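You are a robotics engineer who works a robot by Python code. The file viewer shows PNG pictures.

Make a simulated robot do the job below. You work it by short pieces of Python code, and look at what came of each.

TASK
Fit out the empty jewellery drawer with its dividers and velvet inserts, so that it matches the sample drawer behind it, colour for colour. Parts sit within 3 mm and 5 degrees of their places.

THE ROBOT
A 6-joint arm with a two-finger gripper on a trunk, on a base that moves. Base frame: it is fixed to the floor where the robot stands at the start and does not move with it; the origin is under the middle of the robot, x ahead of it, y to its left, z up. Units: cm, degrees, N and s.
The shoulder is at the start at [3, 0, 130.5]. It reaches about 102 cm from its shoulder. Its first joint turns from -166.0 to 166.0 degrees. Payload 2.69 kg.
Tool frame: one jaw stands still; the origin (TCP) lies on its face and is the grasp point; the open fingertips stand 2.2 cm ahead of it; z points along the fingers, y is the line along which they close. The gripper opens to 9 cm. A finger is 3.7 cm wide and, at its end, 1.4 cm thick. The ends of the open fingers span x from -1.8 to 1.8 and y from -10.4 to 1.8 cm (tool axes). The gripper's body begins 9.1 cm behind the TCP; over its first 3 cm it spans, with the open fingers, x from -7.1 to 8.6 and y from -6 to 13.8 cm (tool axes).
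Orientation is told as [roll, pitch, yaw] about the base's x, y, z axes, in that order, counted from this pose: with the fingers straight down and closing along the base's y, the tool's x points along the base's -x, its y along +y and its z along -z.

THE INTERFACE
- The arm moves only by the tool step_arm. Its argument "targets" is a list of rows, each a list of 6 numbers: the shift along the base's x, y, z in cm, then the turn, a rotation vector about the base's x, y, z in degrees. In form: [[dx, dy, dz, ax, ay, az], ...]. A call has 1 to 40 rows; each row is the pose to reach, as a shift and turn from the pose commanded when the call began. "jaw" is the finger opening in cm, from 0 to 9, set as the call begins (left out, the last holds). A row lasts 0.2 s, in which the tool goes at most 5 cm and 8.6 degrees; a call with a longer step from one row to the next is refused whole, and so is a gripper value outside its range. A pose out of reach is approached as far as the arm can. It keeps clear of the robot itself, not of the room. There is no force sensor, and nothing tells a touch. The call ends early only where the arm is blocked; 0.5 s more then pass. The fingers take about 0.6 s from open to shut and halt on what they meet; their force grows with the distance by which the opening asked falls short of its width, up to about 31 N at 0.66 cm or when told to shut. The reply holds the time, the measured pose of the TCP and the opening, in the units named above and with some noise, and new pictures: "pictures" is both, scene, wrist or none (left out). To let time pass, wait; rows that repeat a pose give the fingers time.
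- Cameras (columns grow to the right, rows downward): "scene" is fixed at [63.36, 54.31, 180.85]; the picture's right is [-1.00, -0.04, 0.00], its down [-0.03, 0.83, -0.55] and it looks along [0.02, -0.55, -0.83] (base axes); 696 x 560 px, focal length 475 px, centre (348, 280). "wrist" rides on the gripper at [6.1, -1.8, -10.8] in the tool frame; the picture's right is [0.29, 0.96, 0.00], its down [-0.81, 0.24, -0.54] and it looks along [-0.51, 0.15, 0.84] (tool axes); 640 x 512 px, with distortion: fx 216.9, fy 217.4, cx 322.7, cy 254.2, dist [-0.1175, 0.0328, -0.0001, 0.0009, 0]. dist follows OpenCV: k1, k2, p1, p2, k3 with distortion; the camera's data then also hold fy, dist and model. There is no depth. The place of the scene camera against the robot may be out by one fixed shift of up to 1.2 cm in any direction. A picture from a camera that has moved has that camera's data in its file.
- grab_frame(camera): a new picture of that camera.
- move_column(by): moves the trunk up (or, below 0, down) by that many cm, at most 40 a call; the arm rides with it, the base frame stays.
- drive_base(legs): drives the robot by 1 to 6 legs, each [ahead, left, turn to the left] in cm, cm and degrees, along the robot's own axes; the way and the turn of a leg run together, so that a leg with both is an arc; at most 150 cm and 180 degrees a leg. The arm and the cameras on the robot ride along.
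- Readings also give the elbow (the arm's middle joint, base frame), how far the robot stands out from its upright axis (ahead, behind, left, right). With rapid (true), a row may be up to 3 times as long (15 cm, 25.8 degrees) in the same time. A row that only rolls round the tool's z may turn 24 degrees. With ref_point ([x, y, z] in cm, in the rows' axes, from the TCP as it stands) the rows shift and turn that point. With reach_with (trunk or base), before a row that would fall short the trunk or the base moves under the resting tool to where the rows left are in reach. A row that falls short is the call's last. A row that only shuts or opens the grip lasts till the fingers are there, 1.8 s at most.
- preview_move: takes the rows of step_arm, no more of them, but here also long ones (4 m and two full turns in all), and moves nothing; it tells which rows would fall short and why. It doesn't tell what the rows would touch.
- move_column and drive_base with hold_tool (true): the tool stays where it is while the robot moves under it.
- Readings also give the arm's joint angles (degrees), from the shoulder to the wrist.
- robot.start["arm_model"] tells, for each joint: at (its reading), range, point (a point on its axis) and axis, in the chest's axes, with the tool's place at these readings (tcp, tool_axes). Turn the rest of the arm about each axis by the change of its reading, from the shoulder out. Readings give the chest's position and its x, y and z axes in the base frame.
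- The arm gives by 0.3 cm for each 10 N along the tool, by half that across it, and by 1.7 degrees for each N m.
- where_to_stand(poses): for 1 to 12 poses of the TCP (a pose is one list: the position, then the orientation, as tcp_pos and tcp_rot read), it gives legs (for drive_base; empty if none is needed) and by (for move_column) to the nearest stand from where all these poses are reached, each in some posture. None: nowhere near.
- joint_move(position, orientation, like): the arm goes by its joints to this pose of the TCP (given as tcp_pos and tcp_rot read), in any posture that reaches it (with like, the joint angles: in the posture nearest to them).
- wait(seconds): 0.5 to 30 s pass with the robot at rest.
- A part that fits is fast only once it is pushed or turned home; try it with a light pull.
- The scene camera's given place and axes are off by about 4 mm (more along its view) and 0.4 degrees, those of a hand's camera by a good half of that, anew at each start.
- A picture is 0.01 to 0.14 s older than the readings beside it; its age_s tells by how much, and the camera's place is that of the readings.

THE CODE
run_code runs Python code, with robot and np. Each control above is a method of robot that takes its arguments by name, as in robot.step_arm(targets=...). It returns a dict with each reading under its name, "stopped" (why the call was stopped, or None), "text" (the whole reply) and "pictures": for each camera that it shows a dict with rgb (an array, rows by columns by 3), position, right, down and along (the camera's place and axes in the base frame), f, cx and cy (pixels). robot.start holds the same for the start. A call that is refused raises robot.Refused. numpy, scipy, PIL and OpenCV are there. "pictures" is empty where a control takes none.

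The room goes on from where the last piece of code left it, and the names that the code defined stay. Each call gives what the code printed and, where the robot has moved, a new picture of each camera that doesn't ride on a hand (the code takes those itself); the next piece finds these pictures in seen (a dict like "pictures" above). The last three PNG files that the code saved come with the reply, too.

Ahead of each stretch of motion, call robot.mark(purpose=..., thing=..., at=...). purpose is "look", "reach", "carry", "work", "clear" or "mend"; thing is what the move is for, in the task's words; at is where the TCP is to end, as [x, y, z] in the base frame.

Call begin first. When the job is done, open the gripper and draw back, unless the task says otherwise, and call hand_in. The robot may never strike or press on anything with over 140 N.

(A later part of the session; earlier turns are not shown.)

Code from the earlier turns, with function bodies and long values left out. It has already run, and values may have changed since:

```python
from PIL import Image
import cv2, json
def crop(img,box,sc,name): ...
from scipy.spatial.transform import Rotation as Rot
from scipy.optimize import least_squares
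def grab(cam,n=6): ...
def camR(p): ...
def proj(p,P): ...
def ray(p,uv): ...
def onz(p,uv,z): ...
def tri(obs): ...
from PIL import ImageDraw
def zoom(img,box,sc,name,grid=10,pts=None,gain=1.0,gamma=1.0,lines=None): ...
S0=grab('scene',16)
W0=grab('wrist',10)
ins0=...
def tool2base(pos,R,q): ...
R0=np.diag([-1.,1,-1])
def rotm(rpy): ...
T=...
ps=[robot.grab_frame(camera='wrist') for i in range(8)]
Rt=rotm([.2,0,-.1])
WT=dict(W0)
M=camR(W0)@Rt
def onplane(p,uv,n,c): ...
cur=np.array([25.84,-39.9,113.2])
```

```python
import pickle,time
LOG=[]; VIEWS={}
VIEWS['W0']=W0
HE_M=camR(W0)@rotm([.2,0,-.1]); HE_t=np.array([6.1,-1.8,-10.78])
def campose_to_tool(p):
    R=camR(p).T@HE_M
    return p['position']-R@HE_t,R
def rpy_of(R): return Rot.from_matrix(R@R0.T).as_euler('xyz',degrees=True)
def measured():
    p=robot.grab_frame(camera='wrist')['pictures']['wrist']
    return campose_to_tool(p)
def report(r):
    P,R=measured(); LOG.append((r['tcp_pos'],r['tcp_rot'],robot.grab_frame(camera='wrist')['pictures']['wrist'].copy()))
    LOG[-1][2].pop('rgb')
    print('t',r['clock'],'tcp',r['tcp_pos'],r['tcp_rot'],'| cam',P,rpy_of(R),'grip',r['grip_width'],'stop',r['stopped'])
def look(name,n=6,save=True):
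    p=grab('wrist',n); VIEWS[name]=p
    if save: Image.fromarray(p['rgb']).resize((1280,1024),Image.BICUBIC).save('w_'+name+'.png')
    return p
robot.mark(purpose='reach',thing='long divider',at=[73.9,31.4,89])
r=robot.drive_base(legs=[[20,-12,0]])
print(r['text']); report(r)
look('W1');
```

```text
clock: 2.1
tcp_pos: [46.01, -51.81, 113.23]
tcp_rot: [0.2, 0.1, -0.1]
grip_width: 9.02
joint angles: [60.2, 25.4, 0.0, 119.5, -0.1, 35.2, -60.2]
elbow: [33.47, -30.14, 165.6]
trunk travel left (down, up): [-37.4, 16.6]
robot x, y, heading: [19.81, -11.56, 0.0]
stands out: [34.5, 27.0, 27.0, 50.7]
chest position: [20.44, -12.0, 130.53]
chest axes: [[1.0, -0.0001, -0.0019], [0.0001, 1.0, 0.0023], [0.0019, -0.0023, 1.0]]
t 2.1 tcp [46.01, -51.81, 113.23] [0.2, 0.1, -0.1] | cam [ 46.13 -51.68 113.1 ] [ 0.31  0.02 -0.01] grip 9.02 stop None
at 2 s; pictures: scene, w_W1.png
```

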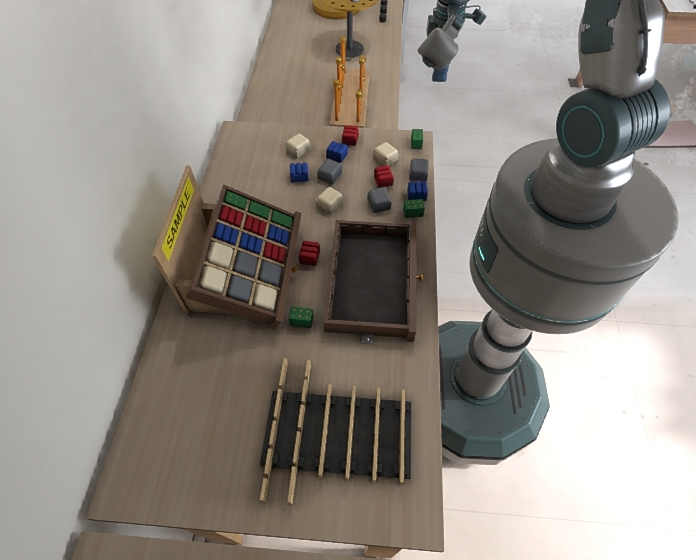

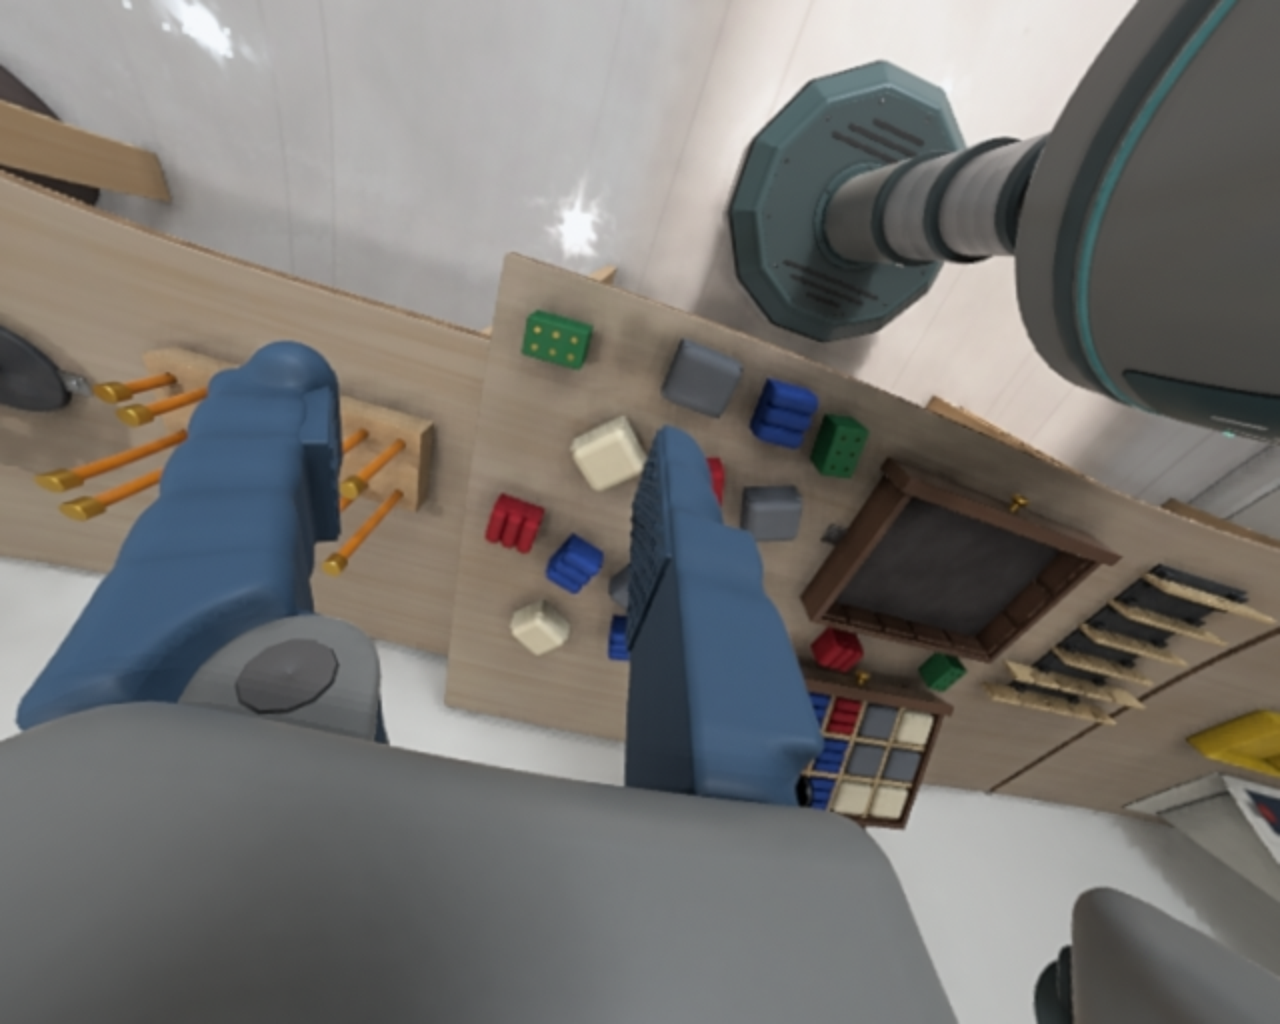

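```python
for i in range(6):
    q=robot.grab_frame(camera='wrist'); P,R=campose_to_tool(q['pictures']['wrist']); print(P,rpy_of(R),q['pictures']['wrist']['age_s'],q['taken'])
    time.sleep(0.2)
P,R=campose_to_tool(VIEWS['W1']); print(P,rpy_of(R))
print(r['pictures'].keys())
q=robot.preview_move(targets=[[0,0,0,0,0,0]]); print(q)
```

```text
[ 46.13 -51.68 113.1 ] [ 0.31  0.02 -0.01] 0.035 
[ 46.13 -51.68 113.1 ] [ 0.31  0.02 -0.01] 0.035 
[ 46.13 -51.68 113.1 ] [ 0.31  0.02 -0.01] 0.035 
[ 46.13 -51.68 113.1 ] [ 0.31  0.02 -0.01] 0.035 
[ 46.13 -51.68 113.1 ] [ 0.31  0.02 -0.01] 0.035 
[ 46.13 -51.68 113.1 ] [ 0.31  0.02 -0.01] 0.035 
[ 46.13 -51.68 113.1 ] [ 0.31  0.02 -0.01]
dict_keys(['scene'])
{'stopped': None, 'text': 'every row is in reach', 'every row is in reach': '', 'pictures': {}}
at 2 s; pictures: scene
```

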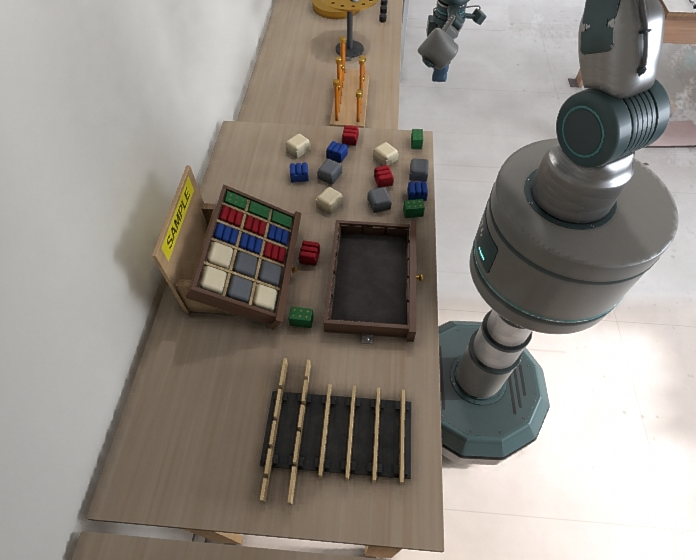

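```python
CMD={'P':None,'R':None}
CMD['P'],CMD['R']=measured(); CMD['P']=np.array([46.0,-51.8,113.2]); CMD['R']=rotm([0.2,0,-0.05]); CMD['rpy']=np.array([0.2,0,-0.05])
HIST=[]
def densify(W,blend):
    # W: n x 6 (xyz,rpy); round the corners with Beziers
    W=np.array(W,float); out=[W[0]]
    for i in range(1,len(W)-1):
        a,b,c=W[i-1],W[i],W[i+1]
        la=np.linalg.norm((b-a)[:3]); lc=np.linalg.norm((c-b)[:3])
        bl=blend[i-1] if hasattr(blend,'__len__') else blend
        fa=min(bl/max(la,1e-6),0.5 if i>1 else 0.8); fc=min(bl/max(lc,1e-6),0.5 if i<len(W)-2 else 0.8)
        p0=b+(a-b)*fa; p2=b+(c-b)*fc
        for t in np.linspace(0,1,30)[1:]: out.append(out[-1]*0+ (lambda s:s)(0) if False else None) if False else None
        s=out[-1].copy()
        for t in np.linspace(0,1,40)[1:]: out.append(s+(p0-s)*t)
        for t in np.linspace(0,1,40)[1:]: out.append((1-t)**2*p0+2*t*(1-t)*b+t*t*p2)
    s=out[-1].copy()
    for t in np.linspace(0,1,60)[1:]: out.append(s+(W[-1]-s)*t)
    return np.array(out)
def plan(wps,v=4.4,w=7.8,blend=4,vend=None,acc=1.8):
    W=[np.r_[CMD['P'],CMD['rpy']]]+[np.array(q,float) if len(q)==6 else np.array([q[0],q[1],q[2],0,0,q[3]],float) for q in wps]
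    D=densify(W,blend)
    d=np.diff(D,axis=0)
    ds=np.maximum(np.linalg.norm(d[:,:3],axis=1),np.linalg.norm(d[:,3:],axis=1)*v/w)+1e-9
    S=np.r_[0,np.cumsum(ds)]; L=S[-1]
    ss=np.linspace(0,L,600); v0=min(v,1.0); ve=min(v,0.7) if vend is None else vend
    vel=np.minimum(v,np.minimum(np.sqrt(v0**2+2*acc*ss),np.sqrt(ve**2+2*acc*0.7*(L-ss))))
    T=np.r_[0,np.cumsum(np.diff(ss)/((vel[1:]+vel[:-1])/2))]
    n=max(1,int(np.ceil(T[-1]-1e-6)))
    sk=np.interp(np.arange(1,n+1)*T[-1]/n,T,ss)
    return np.stack([np.interp(sk,S,D[:,j]) for j in range(6)],1)
def send(Q,jaw=None,quiet=False):
    r=None
    for i in range(0,len(Q),40):
        q=Q[i:i+40]; R0c=rotm(CMD['rpy'])
        rows=[[*(x[:3]-CMD['P']),*Rot.from_matrix(rotm(x[3:])@R0c.T).as_rotvec(degrees=True)] for x in q]
        rows=[[float(round(a,4)) for a in x] for x in rows]
        kw={} if jaw is None else {'jaw':float(jaw)}
        r=robot.step_arm(targets=rows,**kw)
        CMD['P']=q[-1][:3].copy(); CMD['rpy']=q[-1][3:].copy()
        if r['stopped']: print('STOPPED',r['text']); break
    P,R=measured(); rp=rpy_of(R)
    HIST.append(dict(cmd=np.r_[CMD['P'],CMD['rpy']],tcp=np.r_[r['tcp_pos'],r['tcp_rot']],cam=np.r_[P,rp],grip=r['grip_width'],j=r['joint angles'],t=r['clock']))
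    if not quiet:
        e=HIST[-1]['cam']-HIST[-1]['cmd']; e[5]=(e[5]+180)%360-180
        print('t',r['clock'],'n',len(Q),'cmd',HIST[-1]['cmd'],'| tcp',r['tcp_pos'],r['tcp_rot'],'| cam-cmd',e,'grip',r['grip_width'],'trunk',r['trunk travel left (down, up)'])
    return r
def go(wps,jaw=None,**k): return send(plan(wps,**k),jaw)
def grip(jaw,n=1): return send(np.array([np.r_[CMD['P'],CMD['rpy']]]*n),jaw)
r=go([(59,-20,103,-25)],jaw=2.2)
look('W2');
```

```text
t 5.3 n 11 cmd [ 59. -20. 103.   0.   0. -25.] | tcp [59.01, -19.88, 103.19] [-0.3, 0.0, -24.8] | cam-cmd [ 0.15 -0.    0.12 -0.2   0.03  0.04] grip 2.19 trunk [-37.4, 16.6]
at 5 s; pictures: scene, w_W2.png
```

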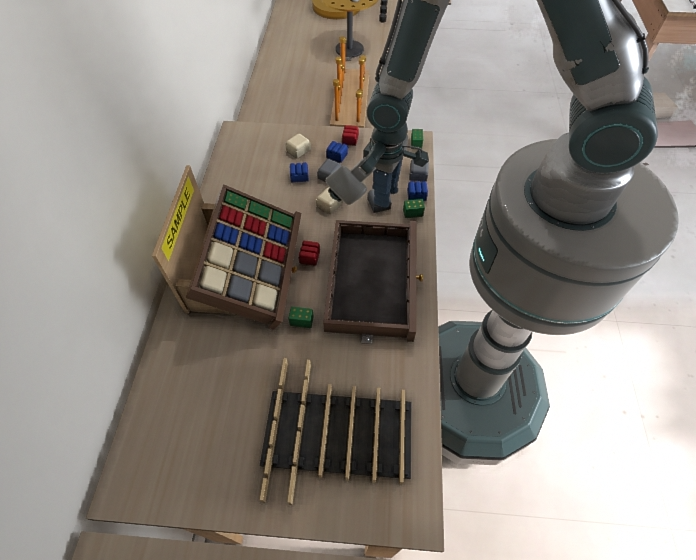

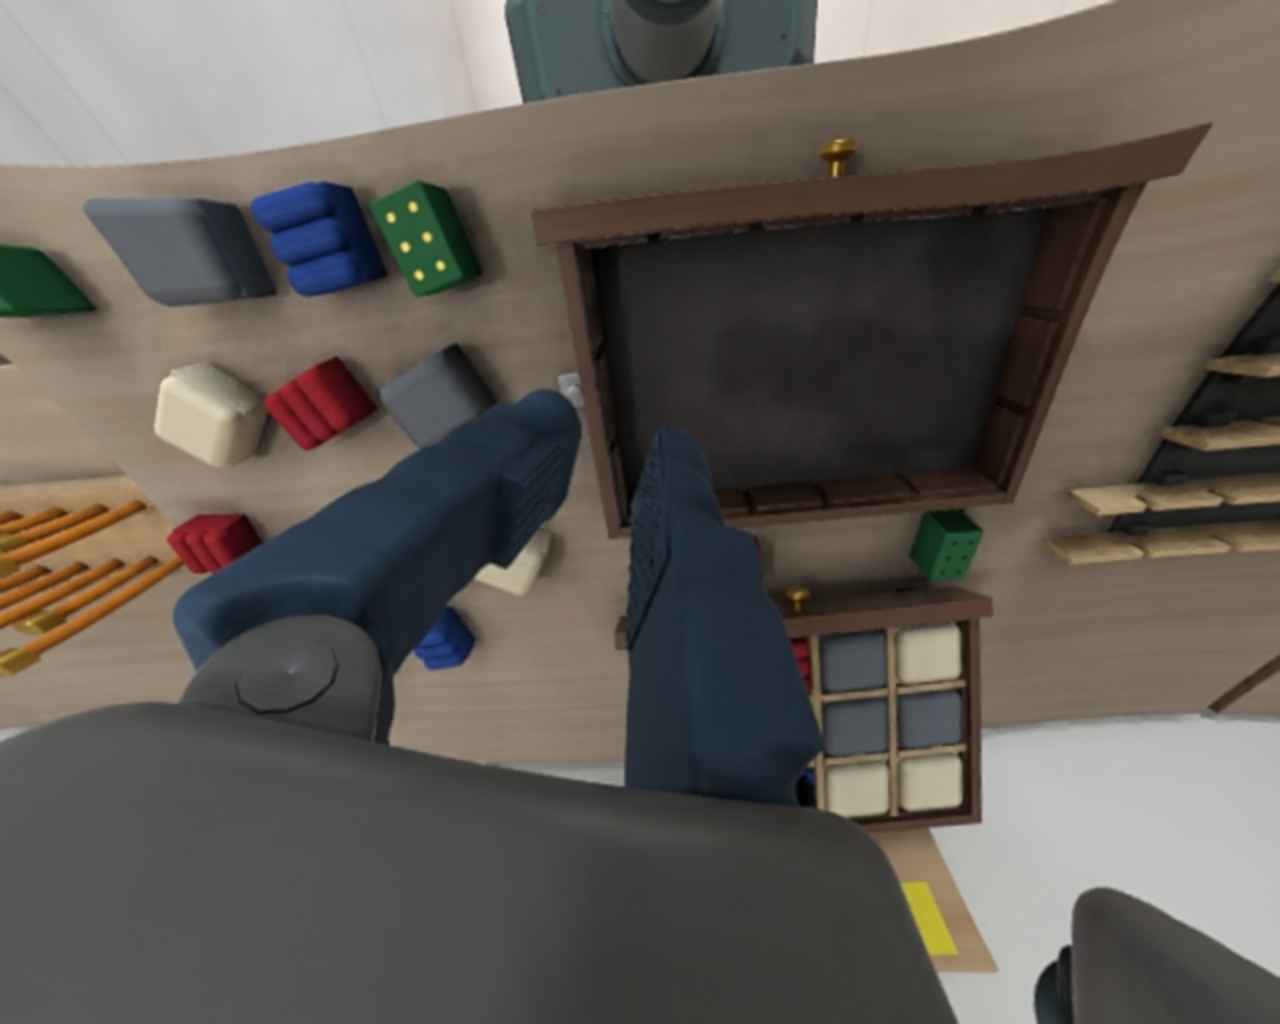

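```python
r=go([(63,-7,97,-60)])
look('W3',8);
r=go([(66.5,5,95.5,-88)])
look('W4',8);
```

```text
t 7.2 n 7 cmd [ 63.  -7.  97.   0.   0. -60.] | tcp [62.72, -6.62, 97.14] [-0.1, 0.1, -59.9] | cam-cmd [-0.25  0.27  0.12  0.07 -0.21  0.02] grip 2.19 trunk [-37.4, 16.6]
t 9.5 n 6 cmd [ 66.5   5.   95.5   0.    0.  -88. ] | tcp [66.08, 5.29, 95.61] [0.1, 0.0, -88.0] | cam-cmd [-0.42  0.14  0.17  0.23  0.01 -0.08] grip 2.19 trunk [-37.4, 16.6]
at 10 s; pictures: scene, w_W3.png, w_W4.png
```

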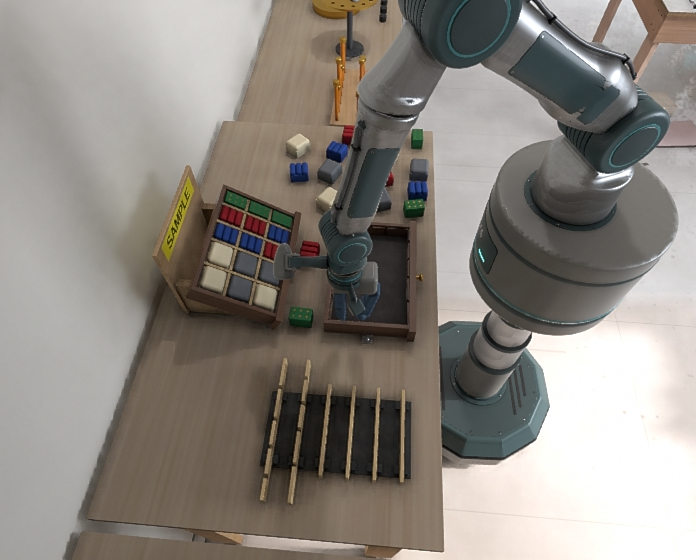

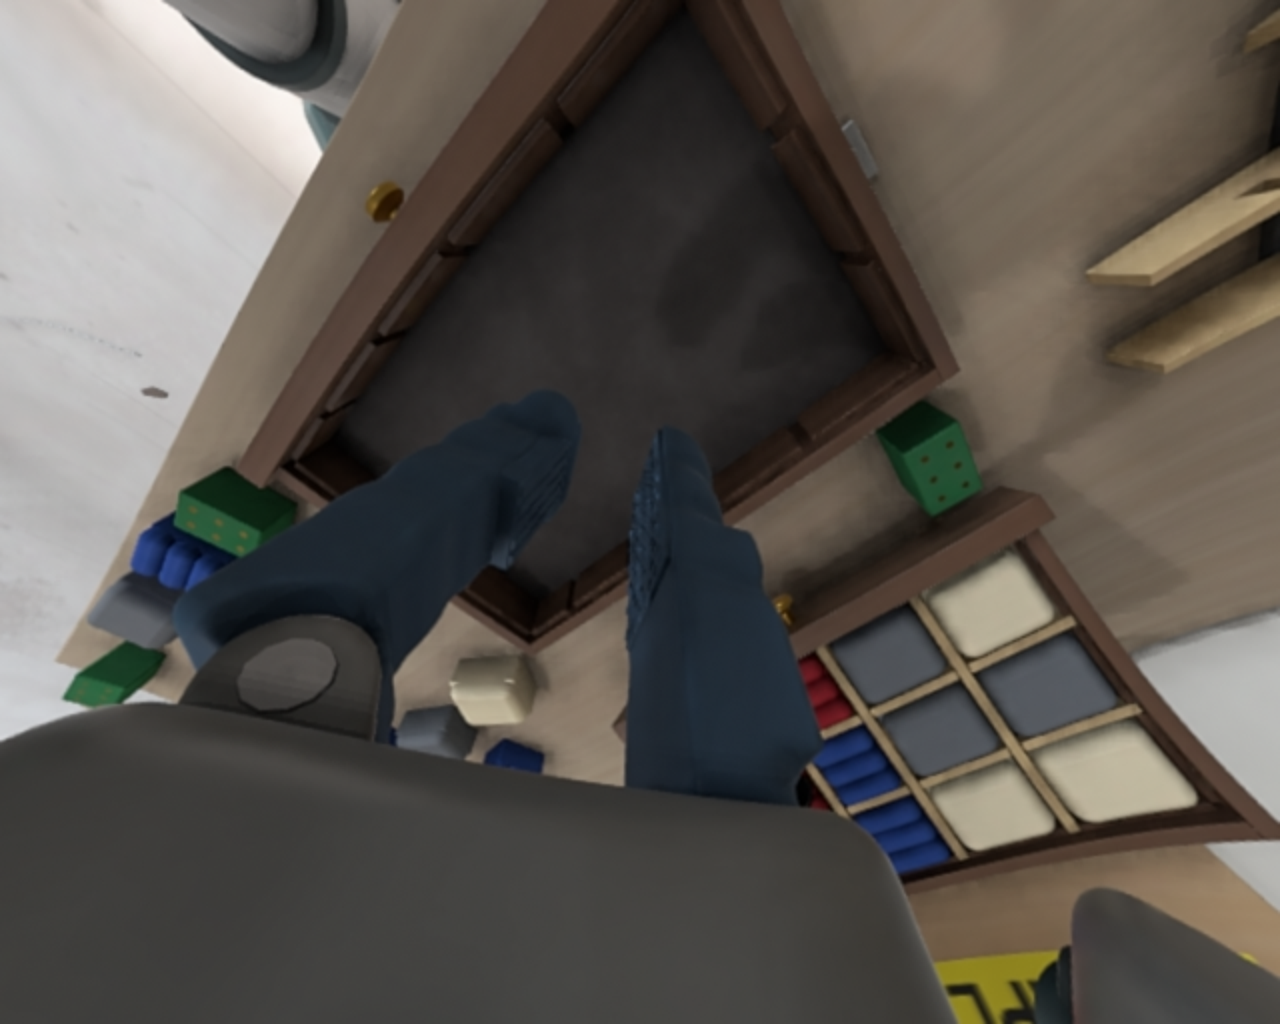

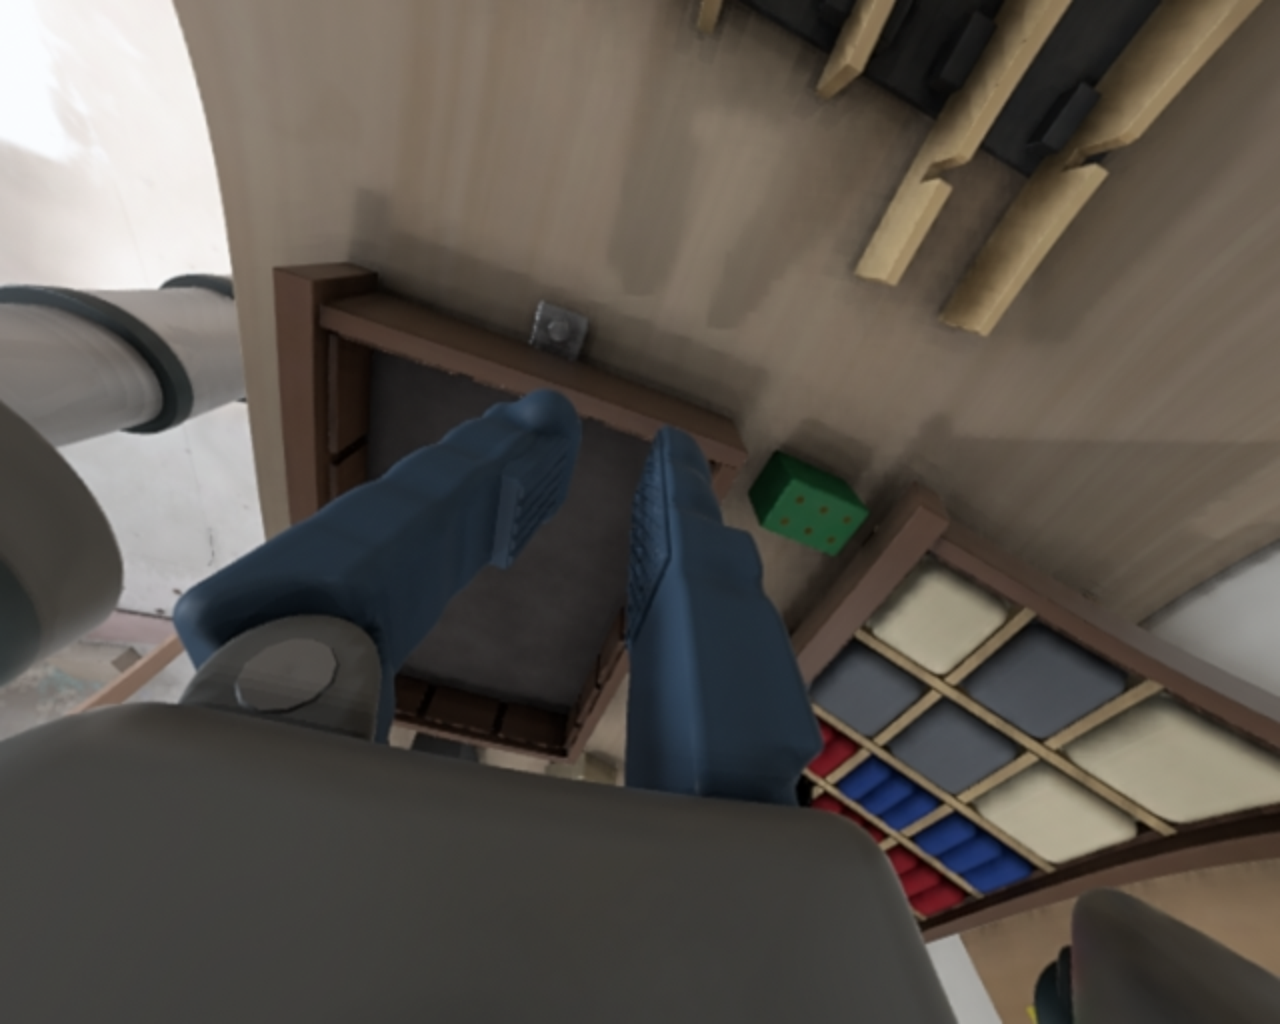

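```python
def ortho(p,c,half,z,res=0.025,ang=0):
    # top view: columns -> -x (like the scene), rows -> +y ; centre c, rotated by ang
    nx=int(2*half[0]/res); ny=int(2*half[1]/res)
    a=-( (np.arange(nx)+.5)*res-half[0]); b=(np.arange(ny)+.5)*res-half[1]
    A,B=np.meshgrid(a,b); ca,sa=np.cos(np.radians(ang)),np.sin(np.radians(ang))
    P=np.stack([c[0]+ca*A-sa*B,c[1]+sa*A+ca*B,np.full_like(A,z)],-1).reshape(-1,3)
    uv=proj(p,P); cz=((P-p['position'])@camR(p).T); bad=(cz[:,2]<0.3*np.linalg.norm(cz,axis=1)); uv[bad]=-100
    uv=uv.reshape(ny,nx,2).astype(np.float32)
    return cv2.remap(p['rgb'],uv[...,0],uv[...,1],cv2.INTER_CUBIC)
def gam(img,g=0.6,gain=1.0): return (np.clip(img.astype(float)/255*gain,0,1)**g*255).astype(np.uint8)
def ortho_img(p,c,half,z,res=0.025,ang=0,g=0.6,gain=1.0,step=1,label=''):
    im=Image.fromarray(gam(ortho(p,c,half,z,res,ang),g,gain)); d=ImageDraw.Draw(im)
    o=c if ang==0 else (0,0)
    for x in np.arange(np.ceil((o[0]-half[0])/step)*step,o[0]+half[0],step):
        u=(o[0]+half[0]-x)/res; d.line([(u,0),(u,8)],fill='yellow'); d.text((u-6,9),'%g'%round(x,2),fill='yellow')
    for y in np.arange(np.ceil((o[1]-half[1])/step)*step,o[1]+half[1],step):
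        v=(y-o[1]+half[1])/res; d.line([(0,v),(8,v)],fill='yellow'); d.text((10,v-5),'%g'%round(y,2),fill='yellow')
    d.text((40,25),label,fill='cyan')
    return im
def hcat(ims,name):
    W=sum(i.width for i in ims); H=max(i.height for i in ims); o=Image.new('RGB',(W,H)); x=0
    for i in ims: o.paste(i,(x,0)); x+=i.width
    if name: o.save(name)
    return o
def vcat(ims,name):
    W=max(i.width for i in ims); H=sum(i.height for i in ims); o=Image.new('RGB',(W,H)); y=0
    for i in ims: o.paste(i,(0,y)); y+=i.height
    if name: o.save(name)
    return o
zoom(VIEWS['W3']['rgb'],(250,0,500,250),5,'a.png',gamma=0.6,gain=2)
zoom(VIEWS['W3']['rgb'],(110,40,330,340),4,'b.png',gamma=0.6,gain=2)
zoom(VIEWS['W2']['rgb'],(260,55,620,280),4,'c.png',gamma=0.6,gain=2)
```

```text
at 10 s; pictures: a.png, b.png, c.png
```

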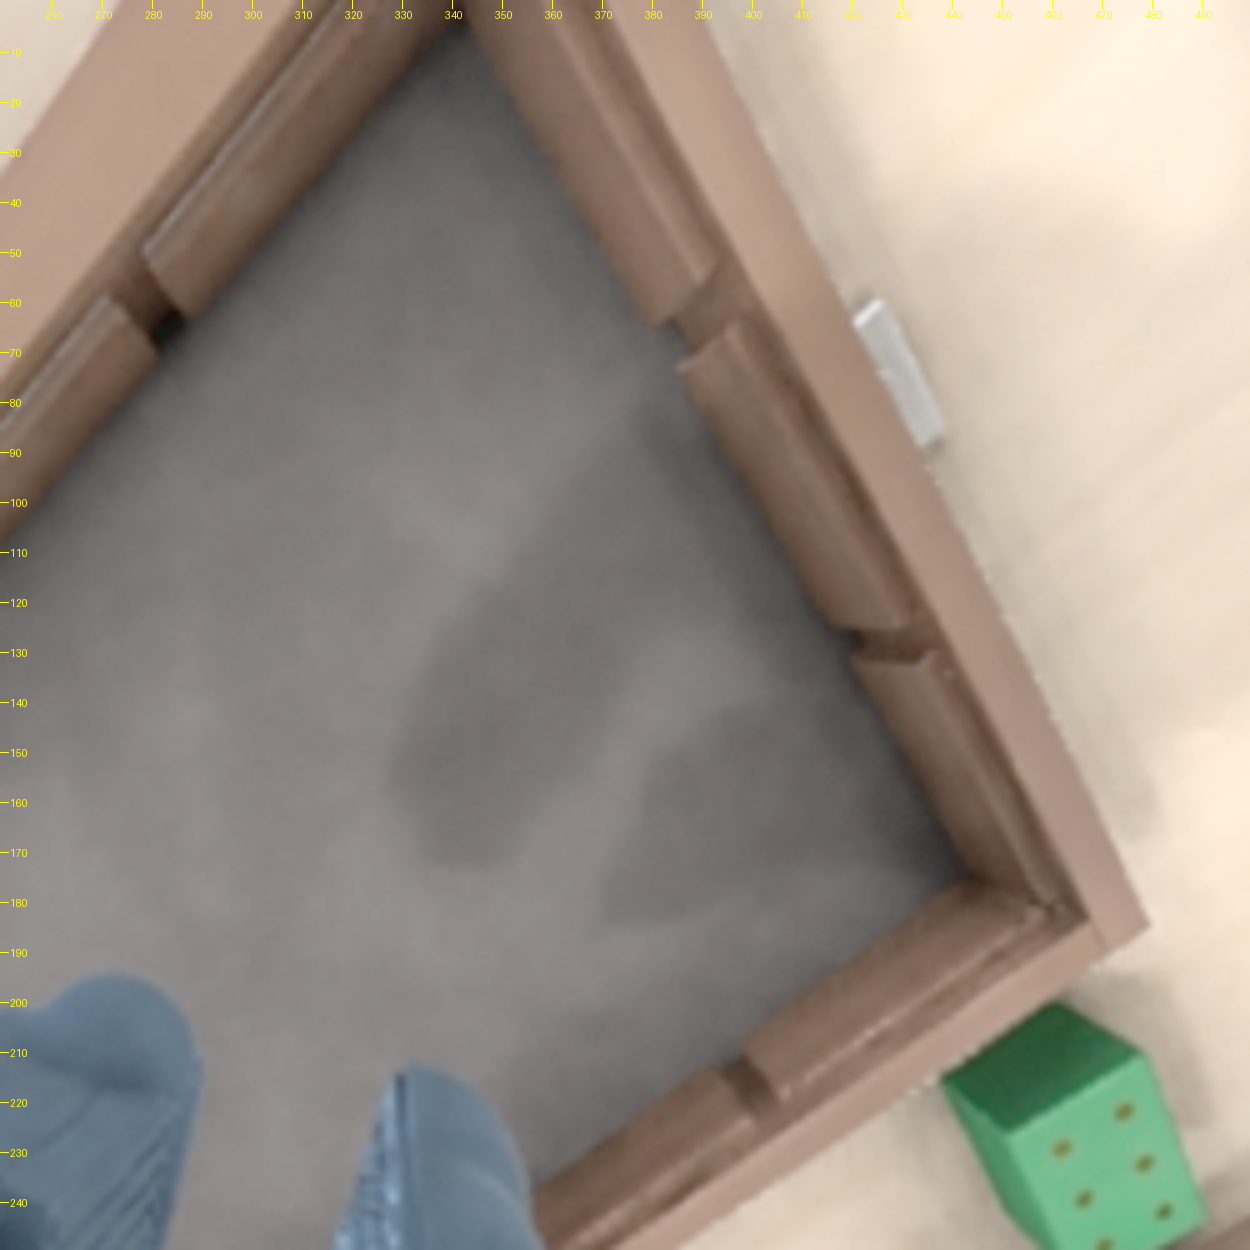

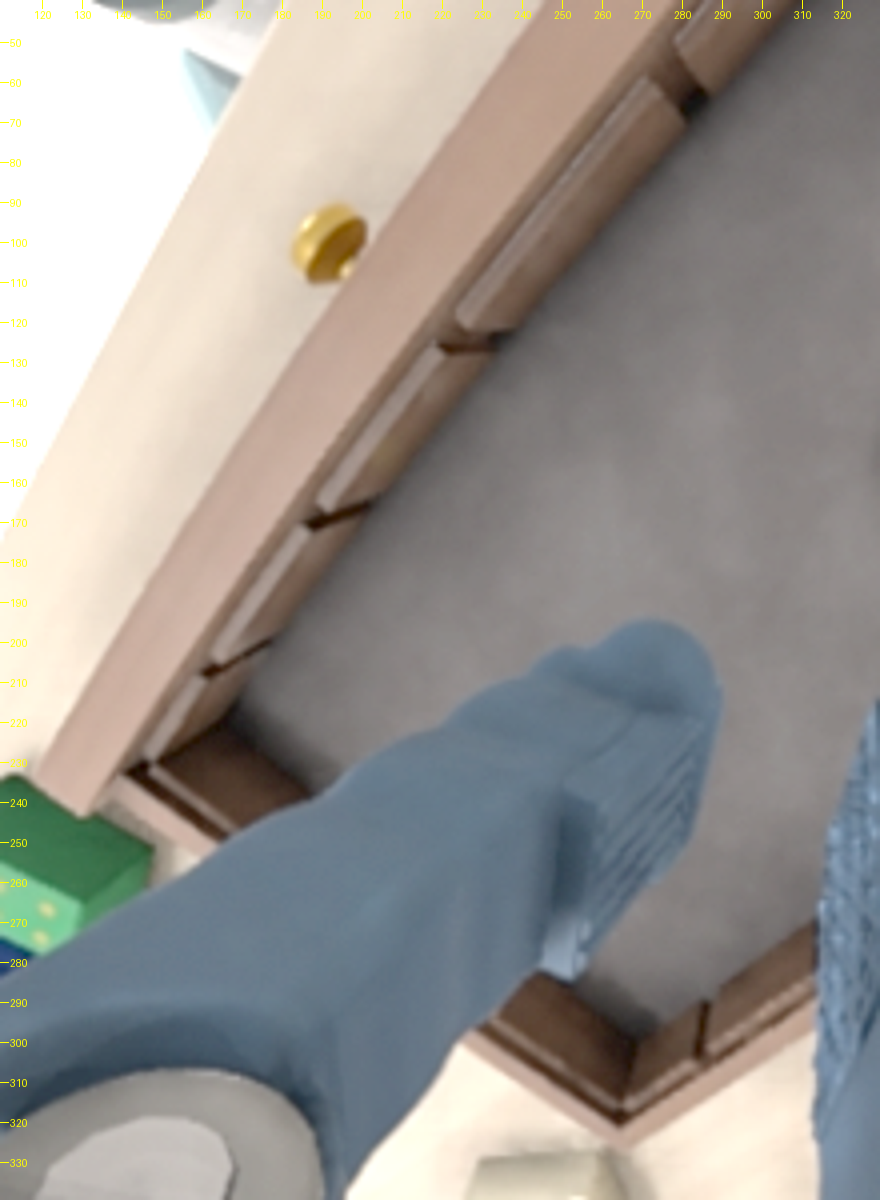

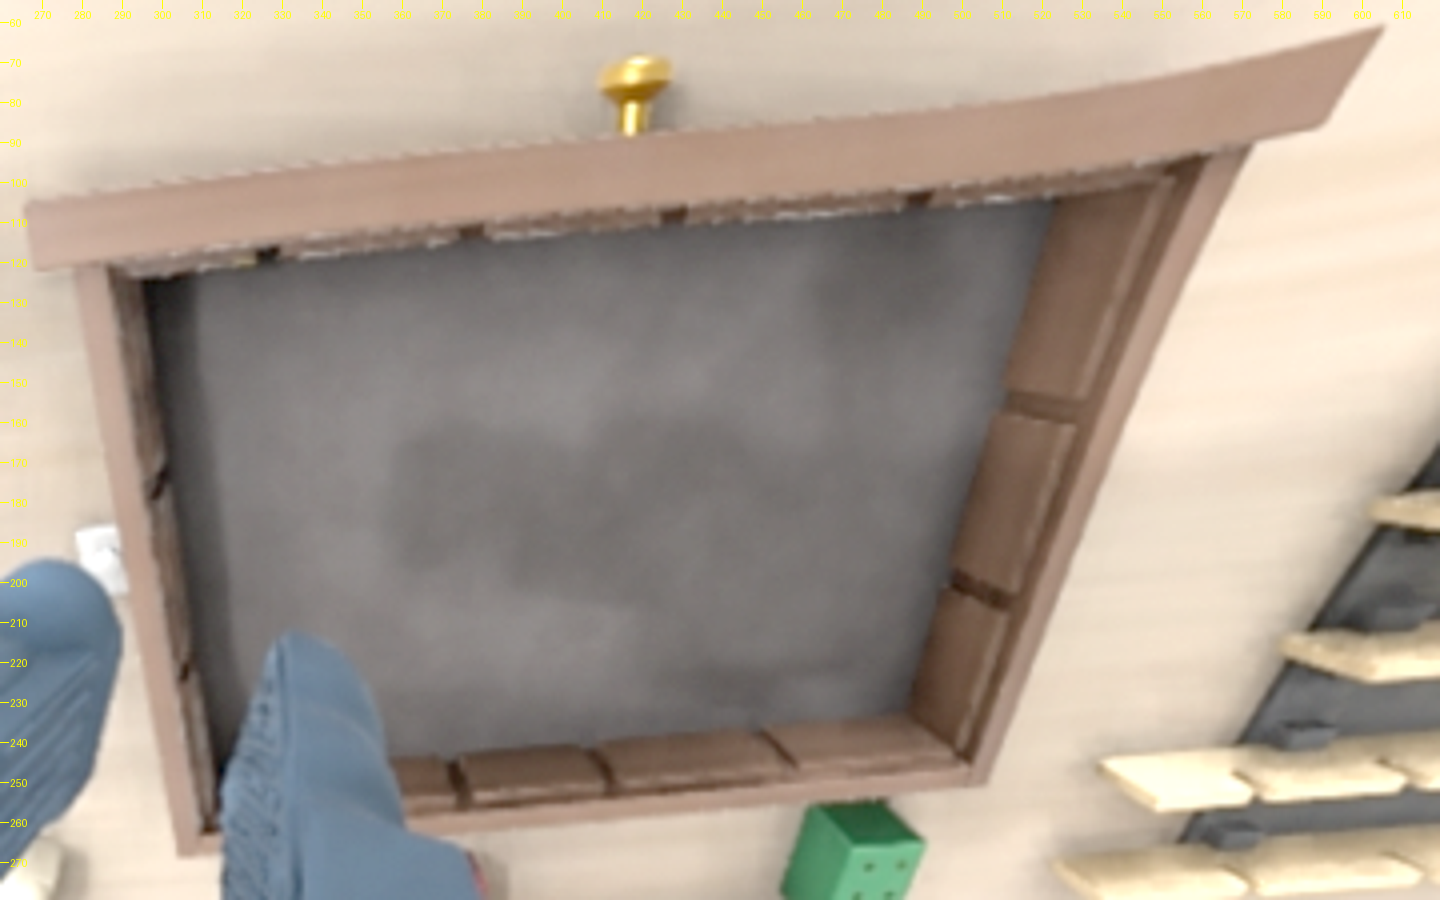

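```python
V=VIEWS
pts={'back+y':[('W2',(506.2,251)),('W3',(479.5,184.3)),('W4',(373,226))],
'back-y':[('W2',(303.7,268.5)),('W3',(266.5,326)),('W4',(283.5,379.5))],
'front out +y':[('W2',(606,60.5)),('W4',(136.5,133.5))],
'front in +y':[('W2',(589.2,86.2)),('W4',(156.5,141))],
'front out -y':[('W2',(265.5,105.2)),('W3',(118.5,233))],
'front in -y':[('W2',(268.2,122)),('W3',(131,243.7))],
'floor back+y':[('W2',(487,233)),('W3',(443.1,174.7))],
'inner back+y':[('W2',(502,245.3)),('W3',(467.1,183.7))],
'liner top back+y':[('W2',(497.5,242.5)),('W3',(455,182))],
}
for k,o in pts.items(): print(k,*tri([(V[n],uv) for n,uv in o]))
hcat([ortho_img(V[n],(61,-9.5),(11.5,17),88.2,res=0.04,gain=2,step=2,label=n) for n in ('W2','W3')],'a.png')
```

```text
back+y [71.15  4.87 88.98] [array([ 0.58, -2.11]), array([-0.14,  0.76]), array([2.28, 1.66])]
back-y [ 69.84 -24.13  88.99] [array([ 1.08, -3.17]), array([-2.09,  0.22]), array([3.02, 1.85])]
front out +y [51.36  6.52 89.49] [array([ 5.41, -4.29]), array([3.45, 1.96])]
front in +y [52.84  6.42 89.49] [array([ 4.56, -3.64]), array([3.4, 2. ])]
front out -y [ 50.24 -24.45  89.18] [array([ 0.1 , -1.58]), array([1.09, 1.05])]
front in -y [ 51.79 -24.52  89.36] [array([ 0.07, -1.21]), array([0.8 , 0.83])]
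floor back+y [69.77  3.48 85.99] [array([ 0.08, -0.95]), array([0.69, 1.23])]
inner back+y [70.49  4.11 88.75] [array([-0.01, -0.55]), array([0.47, 0.71])]
liner top back+y [69.81  3.33 88.64] [array([ 0.07, -1.61]), array([1.27, 2.15])]
at 10 s; pictures: a.png
```

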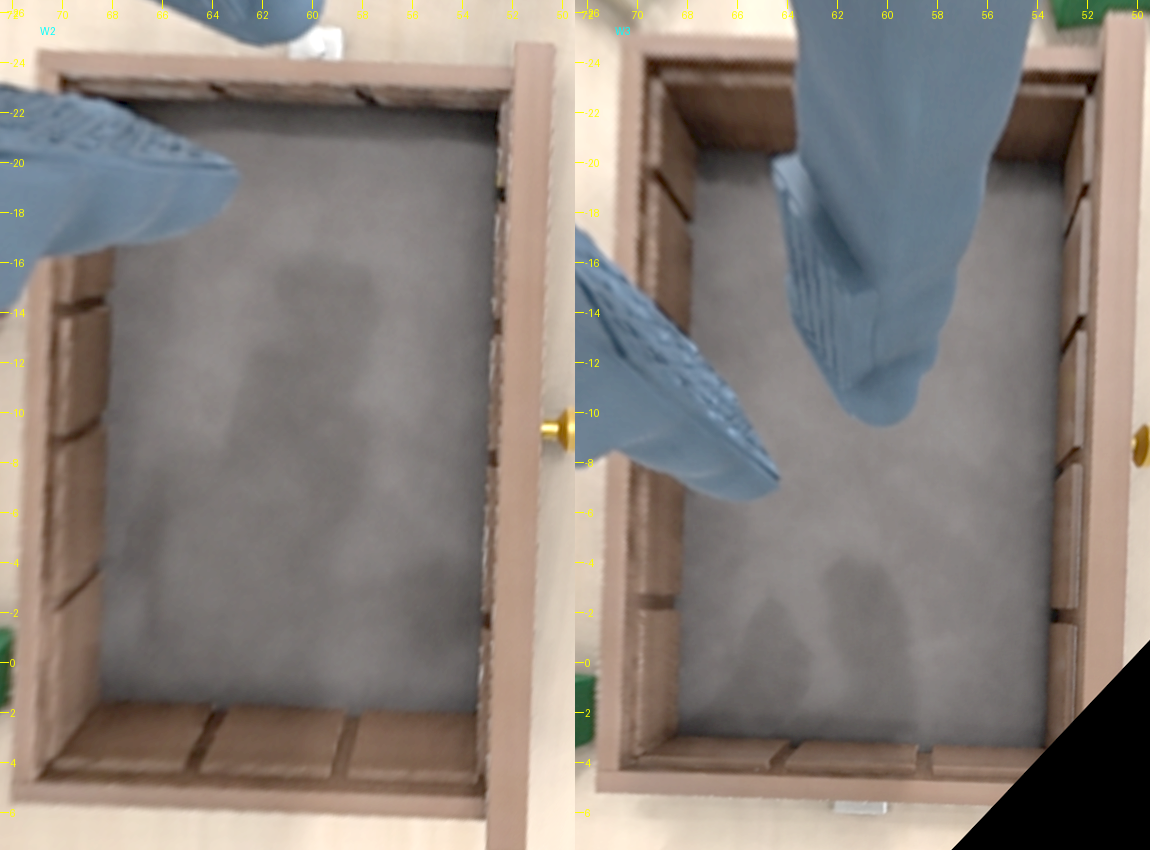

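```python
from scipy.ndimage import map_coordinates, gaussian_filter
VIEWS['S0']=S0
# gripper masks in wrist picture (True = hidden)
def poly(pts):
    m=np.zeros((512,640),np.uint8); cv2.fillPoly(m,[np.array(pts,np.int32)],1); return m
M_BODY=poly([(0,365),(40,348),(88,347),(110,315),(150,302),(185,310),(197,330),(200,368),(310,388),(308,260),(326,208),(345,210),(360,235),(364,260),(381,264),(387,295),(415,368),(408,400),(440,415),(483,512),(0,512)])|poly([(510,512),(515,470),(535,440),(560,438),(640,480),(640,512)])
M_J22=poly([(83,300),(160,248),(200,222),(243,198),(272,190),(290,198),(295,215),(288,255),(258,290),(235,300),(200,340),(190,370),(90,350)])
M_J9=poly([(0,360),(80,235),(105,180),(145,165),(172,180),(176,270),(160,275),(160,310),(90,350)])
MASK={'W0':M_BODY|M_J9,'W1':M_BODY|M_J9,'W2':M_BODY|M_J22,'W3':M_BODY|M_J22,'W4':M_BODY|M_J22}
PAR=dict(dx=61.0,dy=-9.6,dth=-2.2,a=8.9,b=13.85,wt=0.8,lt=0.4,zf=85.8,zl=88.3,zr=88.9,zF=89.4,ft=1.5,fl=15.5,zt=85.0,
  s0=-9.7,s1=-4.4,s2=0.9,s3=7.4,su=2.95,sw=0.8)
for k in ['hx','hy','hz','ha','hb','hc','Sx','Sy','Sz','Sa','Sb','Sc']: PAR[k]=0.0
def addview(n):
    for k in 'xyzabc': PAR.setdefault(n+'_'+k,0.0)
for n in ['W0','W1','W2','W3','W4']: addview(n)
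def corr(n,par=None,p=None):
    par=par or PAR; p=p or VIEWS[n]; q=dict(p)
    if 'dist' not in p:
        dR=Rot.from_rotvec([par['Sa'],par['Sb'],par['Sc']],degrees=True).as_matrix()
        q['position']=p['position']+np.array([par['Sx'],par['Sy'],par['Sz']]); M=camR(p)@dR.T
    else:
        P,R=campose_to_tool(p); g=lambda k:par.get(n+'_'+k,0.0)
        P=P+np.array([g('x'),g('y'),g('z')]); R=Rot.from_rotvec([g('a'),g('b'),g('c')],degrees=True).as_matrix()@R
        dR=Rot.from_rotvec([par['ha'],par['hb'],par['hc']],degrees=True).as_matrix()
        q['position']=P+R@(HE_t+np.array([par['hx'],par['hy'],par['hz']])); M=HE_M@dR.T@R.T
        q['toolP'],q['toolR']=P,R
    q['right'],q['down'],q['along']=M
    return q
def D2W(L,par=None):
    par=par or PAR; L=np.atleast_2d(np.array(L,float)); t=np.radians(par['dth']); c,s=np.cos(t),np.sin(t)
    return np.stack([par['dx']+c*L[:,0]-s*L[:,1],par['dy']+s*L[:,0]+c*L[:,1],L[:,2]],1)
def W2D(W,par=None):
    par=par or PAR; W=np.atleast_2d(np.array(W,float)); t=np.radians(par['dth']); c,s=np.cos(t),np.sin(t); x=W[:,0]-par['dx']; y=W[:,1]-par['dy']
    return np.stack([c*x+s*y,-s*x+c*y,W[:,2]],1)
def drawer_model(p):
    a,b,wt,lt,zf,zl,zr,zF,ft,fl,zt,sw=[p[k] for k in 'a b wt lt zf zl zr zF ft fl zt sw'.split()]
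    E=[];B=[]
    A=a+wt;Bb=b+wt
    E+=[((A,-Bb,zr),(A,Bb,zr)),((-a,Bb,zr),(A,Bb,zr)),((-a,-Bb,zr),(A,-Bb,zr))]
    E+=[((a,-b,zr),(a,b,zr)),((-a,b,zr),(a,b,zr)),((-a,-b,zr),(a,-b,zr))]
    E+=[((-a,-fl,zF),(-a,fl,zF)),((-a-ft,-fl,zF),(-a-ft,fl,zF)),((-a,fl,zF),(-a-ft,fl,zF)),((-a,-fl,zF),(-a-ft,-fl,zF))]
    E+=[((-a,Bb,zt),(A,Bb,zt)),((-a,-Bb,zt),(A,-Bb,zt)),((A,-Bb,zt),(A,Bb,zt)),((-a-ft,-fl,zt),(-a-ft,fl,zt)),((A,Bb,zt),(A,Bb,zr)),((A,-Bb,zt),(A,-Bb,zr))]
    B+=[(a,A,-Bb,Bb,zt,zr),(-a,A,b,Bb,zt,zr),(-a,A,-Bb,-b,zt,zr),(-a-ft,-a,-fl,fl,zt,zF),(-a,a,-b,b,zt,zf)]
    sv=[p['s%d'%i] for i in range(4)]; su=[-p['su'],p['su']]
    vs=[-b+lt]+[x for s in sv for x in(s-sw/2,s+sw/2)]+[b-lt]; us=[-a+lt]+[x for s in su for x in(s-sw/2,s+sw/2)]+[a-lt]
    for sg in(-1,1):
        u=sg*(a-lt); v=sg*(b-lt)
        for i in range(0,10,2):
            E.append(((u,vs[i],zf),(u,vs[i+1],zf))); B.append((min(u,sg*a),max(u,sg*a),vs[i],vs[i+1],zf,zl))
        for i in range(0,6,2):
            E.append(((us[i],v,zf),(us[i+1],v,zf))); B.append((us[i],us[i+1],min(v,sg*b),max(v,sg*b),zf,zl))
        for x in vs[1:-1]: E.append(((u,x,zf),(u,x,zl)))
        for x in us[1:-1]: E.append(((x,v,zf),(x,v,zl)))
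    nfit=len(E)
    for sg in(-1,1):
        u=sg*(a-lt); v=sg*(b-lt)
        for i in range(0,10,2): E.append(((u,vs[i],zl),(u,vs[i+1],zl))); E.append(((sg*a,vs[i],zl),(sg*a,vs[i+1],zl)))
        for i in range(0,6,2): E.append(((us[i],v,zl),(us[i+1],v,zl))); E.append(((us[i],sg*b,zl),(us[i+1],sg*b,zl)))
    return np.array(E),np.array(B),nfit
def hidden(C,X,B,eps=0.03):
    d=C-X; out=np.zeros(len(X),bool)
    with np.errstate(divide='ignore',invalid='ignore'):
        for bx in B:
            lo=bx[0::2]+eps; hi=bx[1::2]-eps
            t0=(lo-X)/d; t1=(hi-X)/d
            tn=np.minimum(t0,t1).max(1); tf=np.maximum(t0,t1).min(1)
            out|=(tf>np.maximum(tn,0))&(tn<1)
    return out
def feat(n):
    p=VIEWS[n]
    if 'feat' not in p: p['feat']=gaussian_filter((p['rgb'].astype(float)/255)**1.0,(0.5,0.5,0))
    return p['feat']
def search(n,uv,nrm,rng,avg=1.0):
    F=feat(n); s=np.arange(-rng-1,rng+1.01,0.25); tg=np.stack([-nrm[:,1],nrm[:,0]],1)
    prof=0
    for o in (-avg,0,avg):
        q=uv[:,None,:]+nrm[:,None,:]*s[None,:,None]+tg[:,None,:]*o
        prof=prof+np.stack([map_coordinates(F[...,c],[q[...,1],q[...,0]],order=1,mode='nearest') for c in range(3)],-1)/3
    g=np.linalg.norm(prof[:,4:]-prof[:,:-4],axis=2); sc=s[2:-2]
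    g=gaussian_filter(g,(0,1.2)); w=np.exp(-0.5*(sc/(rng*0.9))**2)
    pk=np.zeros_like(g,bool); pk[:,1:-1]=(g[:,1:-1]>=g[:,:-2])&(g[:,1:-1]>=g[:,2:])
    i=np.argmax(g*w*pk,1); i=np.clip(i,1,len(sc)-2); r=np.arange(len(uv))
    den=g[r,i-1]-2*g[r,i]+g[r,i+1]; off=sc[i]+0.25*0.5*(g[r,i-1]-g[r,i+1])/np.where(np.abs(den)<1e-9,-1,den)
    return off,g[r,i]*pk[r,i]
def inimg(n,uv):
    H,W=VIEWS[n]['rgb'].shape[:2]
    ok=(uv[:,0]>4)&(uv[:,0]<W-5)&(uv[:,1]>4)&(uv[:,1]<H-5)
    if n in MASK:
        ii=np.clip(uv.round().astype(int),0,[W-1,H-1]); ok&=MASK[n][ii[:,1],ii[:,0]]==0
    return ok
def front(c,X):
    q=(X-c['position'])@camR(c).T; return q[:,2]>0.42*np.linalg.norm(q,axis=1)
def drawer_obs(n,rng,thr=0.012,extraB=None,which=None):
    E,B,nf=drawer_model(PAR); c=corr(n); ei=[];tt=[]
    if extraB is not None and len(extraB): B=np.vstack([B,extraB])
    for i in (which if which is not None else range(nf)):
        L=np.linalg.norm(E[i,1]-E[i,0]); m=max(2,int(L/0.6))
        for t in (np.arange(m)+.5)/m: ei.append(i); tt.append(0.1+0.8*t if L<7 else 0.02+0.96*t)
    ei=np.array(ei);tt=np.array(tt); X=E[ei,0]+(E[ei,1]-E[ei,0])*tt[:,None]
    Xw=D2W(X); uv=proj(c,Xw); uv2=proj(c,D2W(X+(E[ei,1]-E[ei,0])*0.01)); tg=uv2-uv; ln=np.linalg.norm(tg,axis=1)*100; tg/=np.linalg.norm(tg,axis=1,keepdims=True)
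    nrm=np.stack([-tg[:,1],tg[:,0]],1)
    ok=inimg(n,uv)&front(c,Xw)&~hidden(W2D(c['position'])[0],X,B)&(ln>5)
    ei,tt,uv,nrm=ei[ok],tt[ok],uv[ok],nrm[ok]
    off,g=search(n,uv,nrm,rng); ok=g>thr
    return dict(n=n,ei=ei[ok],tt=tt[ok],uv=(uv+nrm*off[:,None])[ok],nrm=nrm[ok],g=g[ok])
def draw_model(n,name,box,sc,obs=None,gain=2,all=True):
    E,B,nf=drawer_model(PAR); c=corr(n); L=[]
    for e in (E if all else E[:nf]):
        X=e[0]+(e[1]-e[0])*np.linspace(0,1,25)[:,None]; ok=~hidden(W2D(c['position'])[0],X,B)&front(c,D2W(X)); uv=proj(c,D2W(X))
        for i in range(24):
            if ok[i] and ok[i+1]: L.append(uv[i:i+2])
    zoom(VIEWS[n]['rgb'],box,sc,name,gamma=0.6,gain=gain,lines=L,pts=None if obs is None else obs['uv'],grid=20)
PRIOR={'hx':.25,'hy':.25,'hz':.25,'ha':.25,'hb':.25,'hc':.25,'Sx':.8,'Sy':.8,'Sz':.8,'Sa':.4,'Sb':.4,'Sc':.4}
def prior_sig(k):
    if k in PRIOR: return PRIOR[k]
    if '_' in k and k.split('_')[0] in VIEWS: return 0.07 if k[-1] in 'xyz' else 0.08
    return None
def solve(keys,obs,pobs=[],sig=1.0,fs=0.5,verbose=True):
    x0=np.array([PAR[k] for k in keys])
    def res(x,parts=False):
        par=dict(PAR); par.update(zip(keys,x)); E,_,_=drawer_model(par); out=[]; cs={}
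        for o in obs:
            c=cs.setdefault(o['n'],corr(o['n'],par)); X=E[o['ei'],0]+(E[o['ei'],1]-E[o['ei'],0])*o['tt'][:,None]
            r=((proj(c,D2W(X,par))-o['uv'])*o['nrm']).sum(1); out.append(r)
        if parts: return out
        out=[np.sign(r)*np.sqrt(fs*fs*np.log1p((r/fs)**2)+1e-12)/sig for r in out]
        for n,f,uv,s in pobs:
            if n not in cs: cs[n]=corr(n,par)
            out.append(((proj(cs[n],f(par))-uv)/s).ravel())
        out.append(np.array([ (x[i]/prior_sig(k)) if prior_sig(k) else (x[i]-x0[i])/2 for i,k in enumerate(keys)]))
        return np.concatenate(out)
    s=least_squares(res,x0,diff_step=None,x_scale=1.0,max_nfev=30)
    PAR.update(zip(keys,map(float,s.x)))
    C=np.linalg.inv(s.jac.T@s.jac); SD=dict(zip(keys,np.sqrt(np.diag(C))))
    if verbose: print({o['n']:(len(r),round(float(np.median(np.abs(r))),2)) for o,r in zip(obs,res(s.x,True))})
    return SD
def show(keys,SD=None): print(' '.join('%s=%.3f%s'%(k,PAR[k],'(%.2f)'%SD[k] if SD and k in SD else '') for k in keys))
cor={'back+y':lambda p:D2W([p['a']+p['wt'],p['b']+p['wt'],p['zr']],p),'back-y':lambda p:D2W([p['a']+p['wt'],-p['b']-p['wt'],p['zr']],p),
'front out +y':lambda p:D2W([-p['a']-p['ft'],p['fl'],p['zF']],p),'front in +y':lambda p:D2W([-p['a'],p['fl'],p['zF']],p),
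'front out -y':lambda p:D2W([-p['a']-p['ft'],-p['fl'],p['zF']],p),'front in -y':lambda p:D2W([-p['a'],-p['fl'],p['zF']],p),
'floor back+y':lambda p:D2W([p['a']-p['lt'],p['b']-p['lt'],p['zf']],p),'inner back+y':lambda p:D2W([p['a'],p['b'],p['zr']],p)}
pobs=[(n,cor[k],np.array(uv),0.5) for k,o in pts.items() if k in cor for n,uv in o]
pobs+=[('S0',cor['back+y'],np.array((323.2,322)),.5),('S0',cor['back-y'],np.array((335.7,219.7)),.5),('S0',cor['front out +y'],np.array((415.2,331.7)),.5),('S0',cor['front out -y'],np.array((416.2,220.8)),.5)]
HK=['hx','hy','hz','ha','hb','hc']; SK=['Sx','Sy','Sz','Sa','Sb','Sc']
VK=lambda ns:[n+'_'+k for n in ns for k in 'xyzabc']
SD=solve(['dx','dy','dth','a','b','wt','zf','zr','zF','ft','fl']+HK+SK+VK(['W2','W3','W4']),[],pobs)
show(list(SD),SD)
print([ (n,np.round(proj(corr(n),f(PAR))[0]-uv,1)) for n,f,uv,s in pobs])
draw_model('W3','a.png',(110,0,500,340),3); draw_model('W2','b.png',(260,55,620,280),4); draw_model('W4','c.png',(120,120,400,400),4)
```

```text
{}
dx=60.961(0.15) dy=-8.975(0.12) dth=-2.011(0.20) a=8.780(0.06) b=13.745(0.09) wt=0.922(0.04) zf=85.661(0.32) zr=88.903(0.29) zF=89.317(0.28) ft=1.525(0.03) fl=15.478(0.09) hx=0.437(0.16) hy=0.198(0.16) hz=-0.034(0.24) ha=-0.044(0.15) hb=-0.177(0.15) hc=-0.186(0.20) Sx=0.081(0.51) Sy=-0.138(0.51) Sz=-0.348(0.59) Sa=0.124(0.26) Sb=-0.007(0.29) Sc=0.287(0.23) W2_x=-0.021(0.06) W2_y=0.029(0.07) W2_z=-0.051(0.06) W2_a=-0.003(0.08) W2_b=0.046(0.08) W2_c=-0.064(0.07) W3_x=-0.052(0.05) W3_y=-0.062(0.05) W3_z=0.033(0.05) W3_a=-0.017(0.08) W3_b=-0.024(0.08) W3_c=-0.059(0.07) W4_x=0.073(0.06) W4_y=0.033(0.06) W4_z=0.022(0.05) W4_a=-0.041(0.08) W4_b=-0.012(0.08) W4_c=0.138(0.07)
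[('W2', array([-0.3, -0.4])), ('W3', array([-0.2,  0.6])), ('W4', array([-0.7, -0.1])), ('W2', array([ 0. , -0.2])), ('W3', array([-1.1,  0.7])), ('W4', array([1.9, 0.8])), ('W2', array([-0.1,  0.1])), ('W4', array([-0.2,  0.1])), ('W2', array([0.5, 0.1])), ('W4', array([ 0.2, -0.3])), ('W2', array([-0.1, -0.1])), ('W3', array([-0.3,  0.5])), ('W2', array([0.4, 0. ])), ('W3', array([ 0.6, -0.8])), ('W2', array([-0.8, -0.1])), ('W3', array([ 0.9, -0.3])), ('W2', array([0. , 0.3])), ('W3', array([-0.6, -0.4])), ('S0', array([-0.1,  0.3])), ('S0', array([ 0.3, -0.1])), ('S0', array([ 0.2, -0.3])), ('S0', array([-0.3,  0.2]))]
at 10 s; pictures: a.png, b.png, c.png
```

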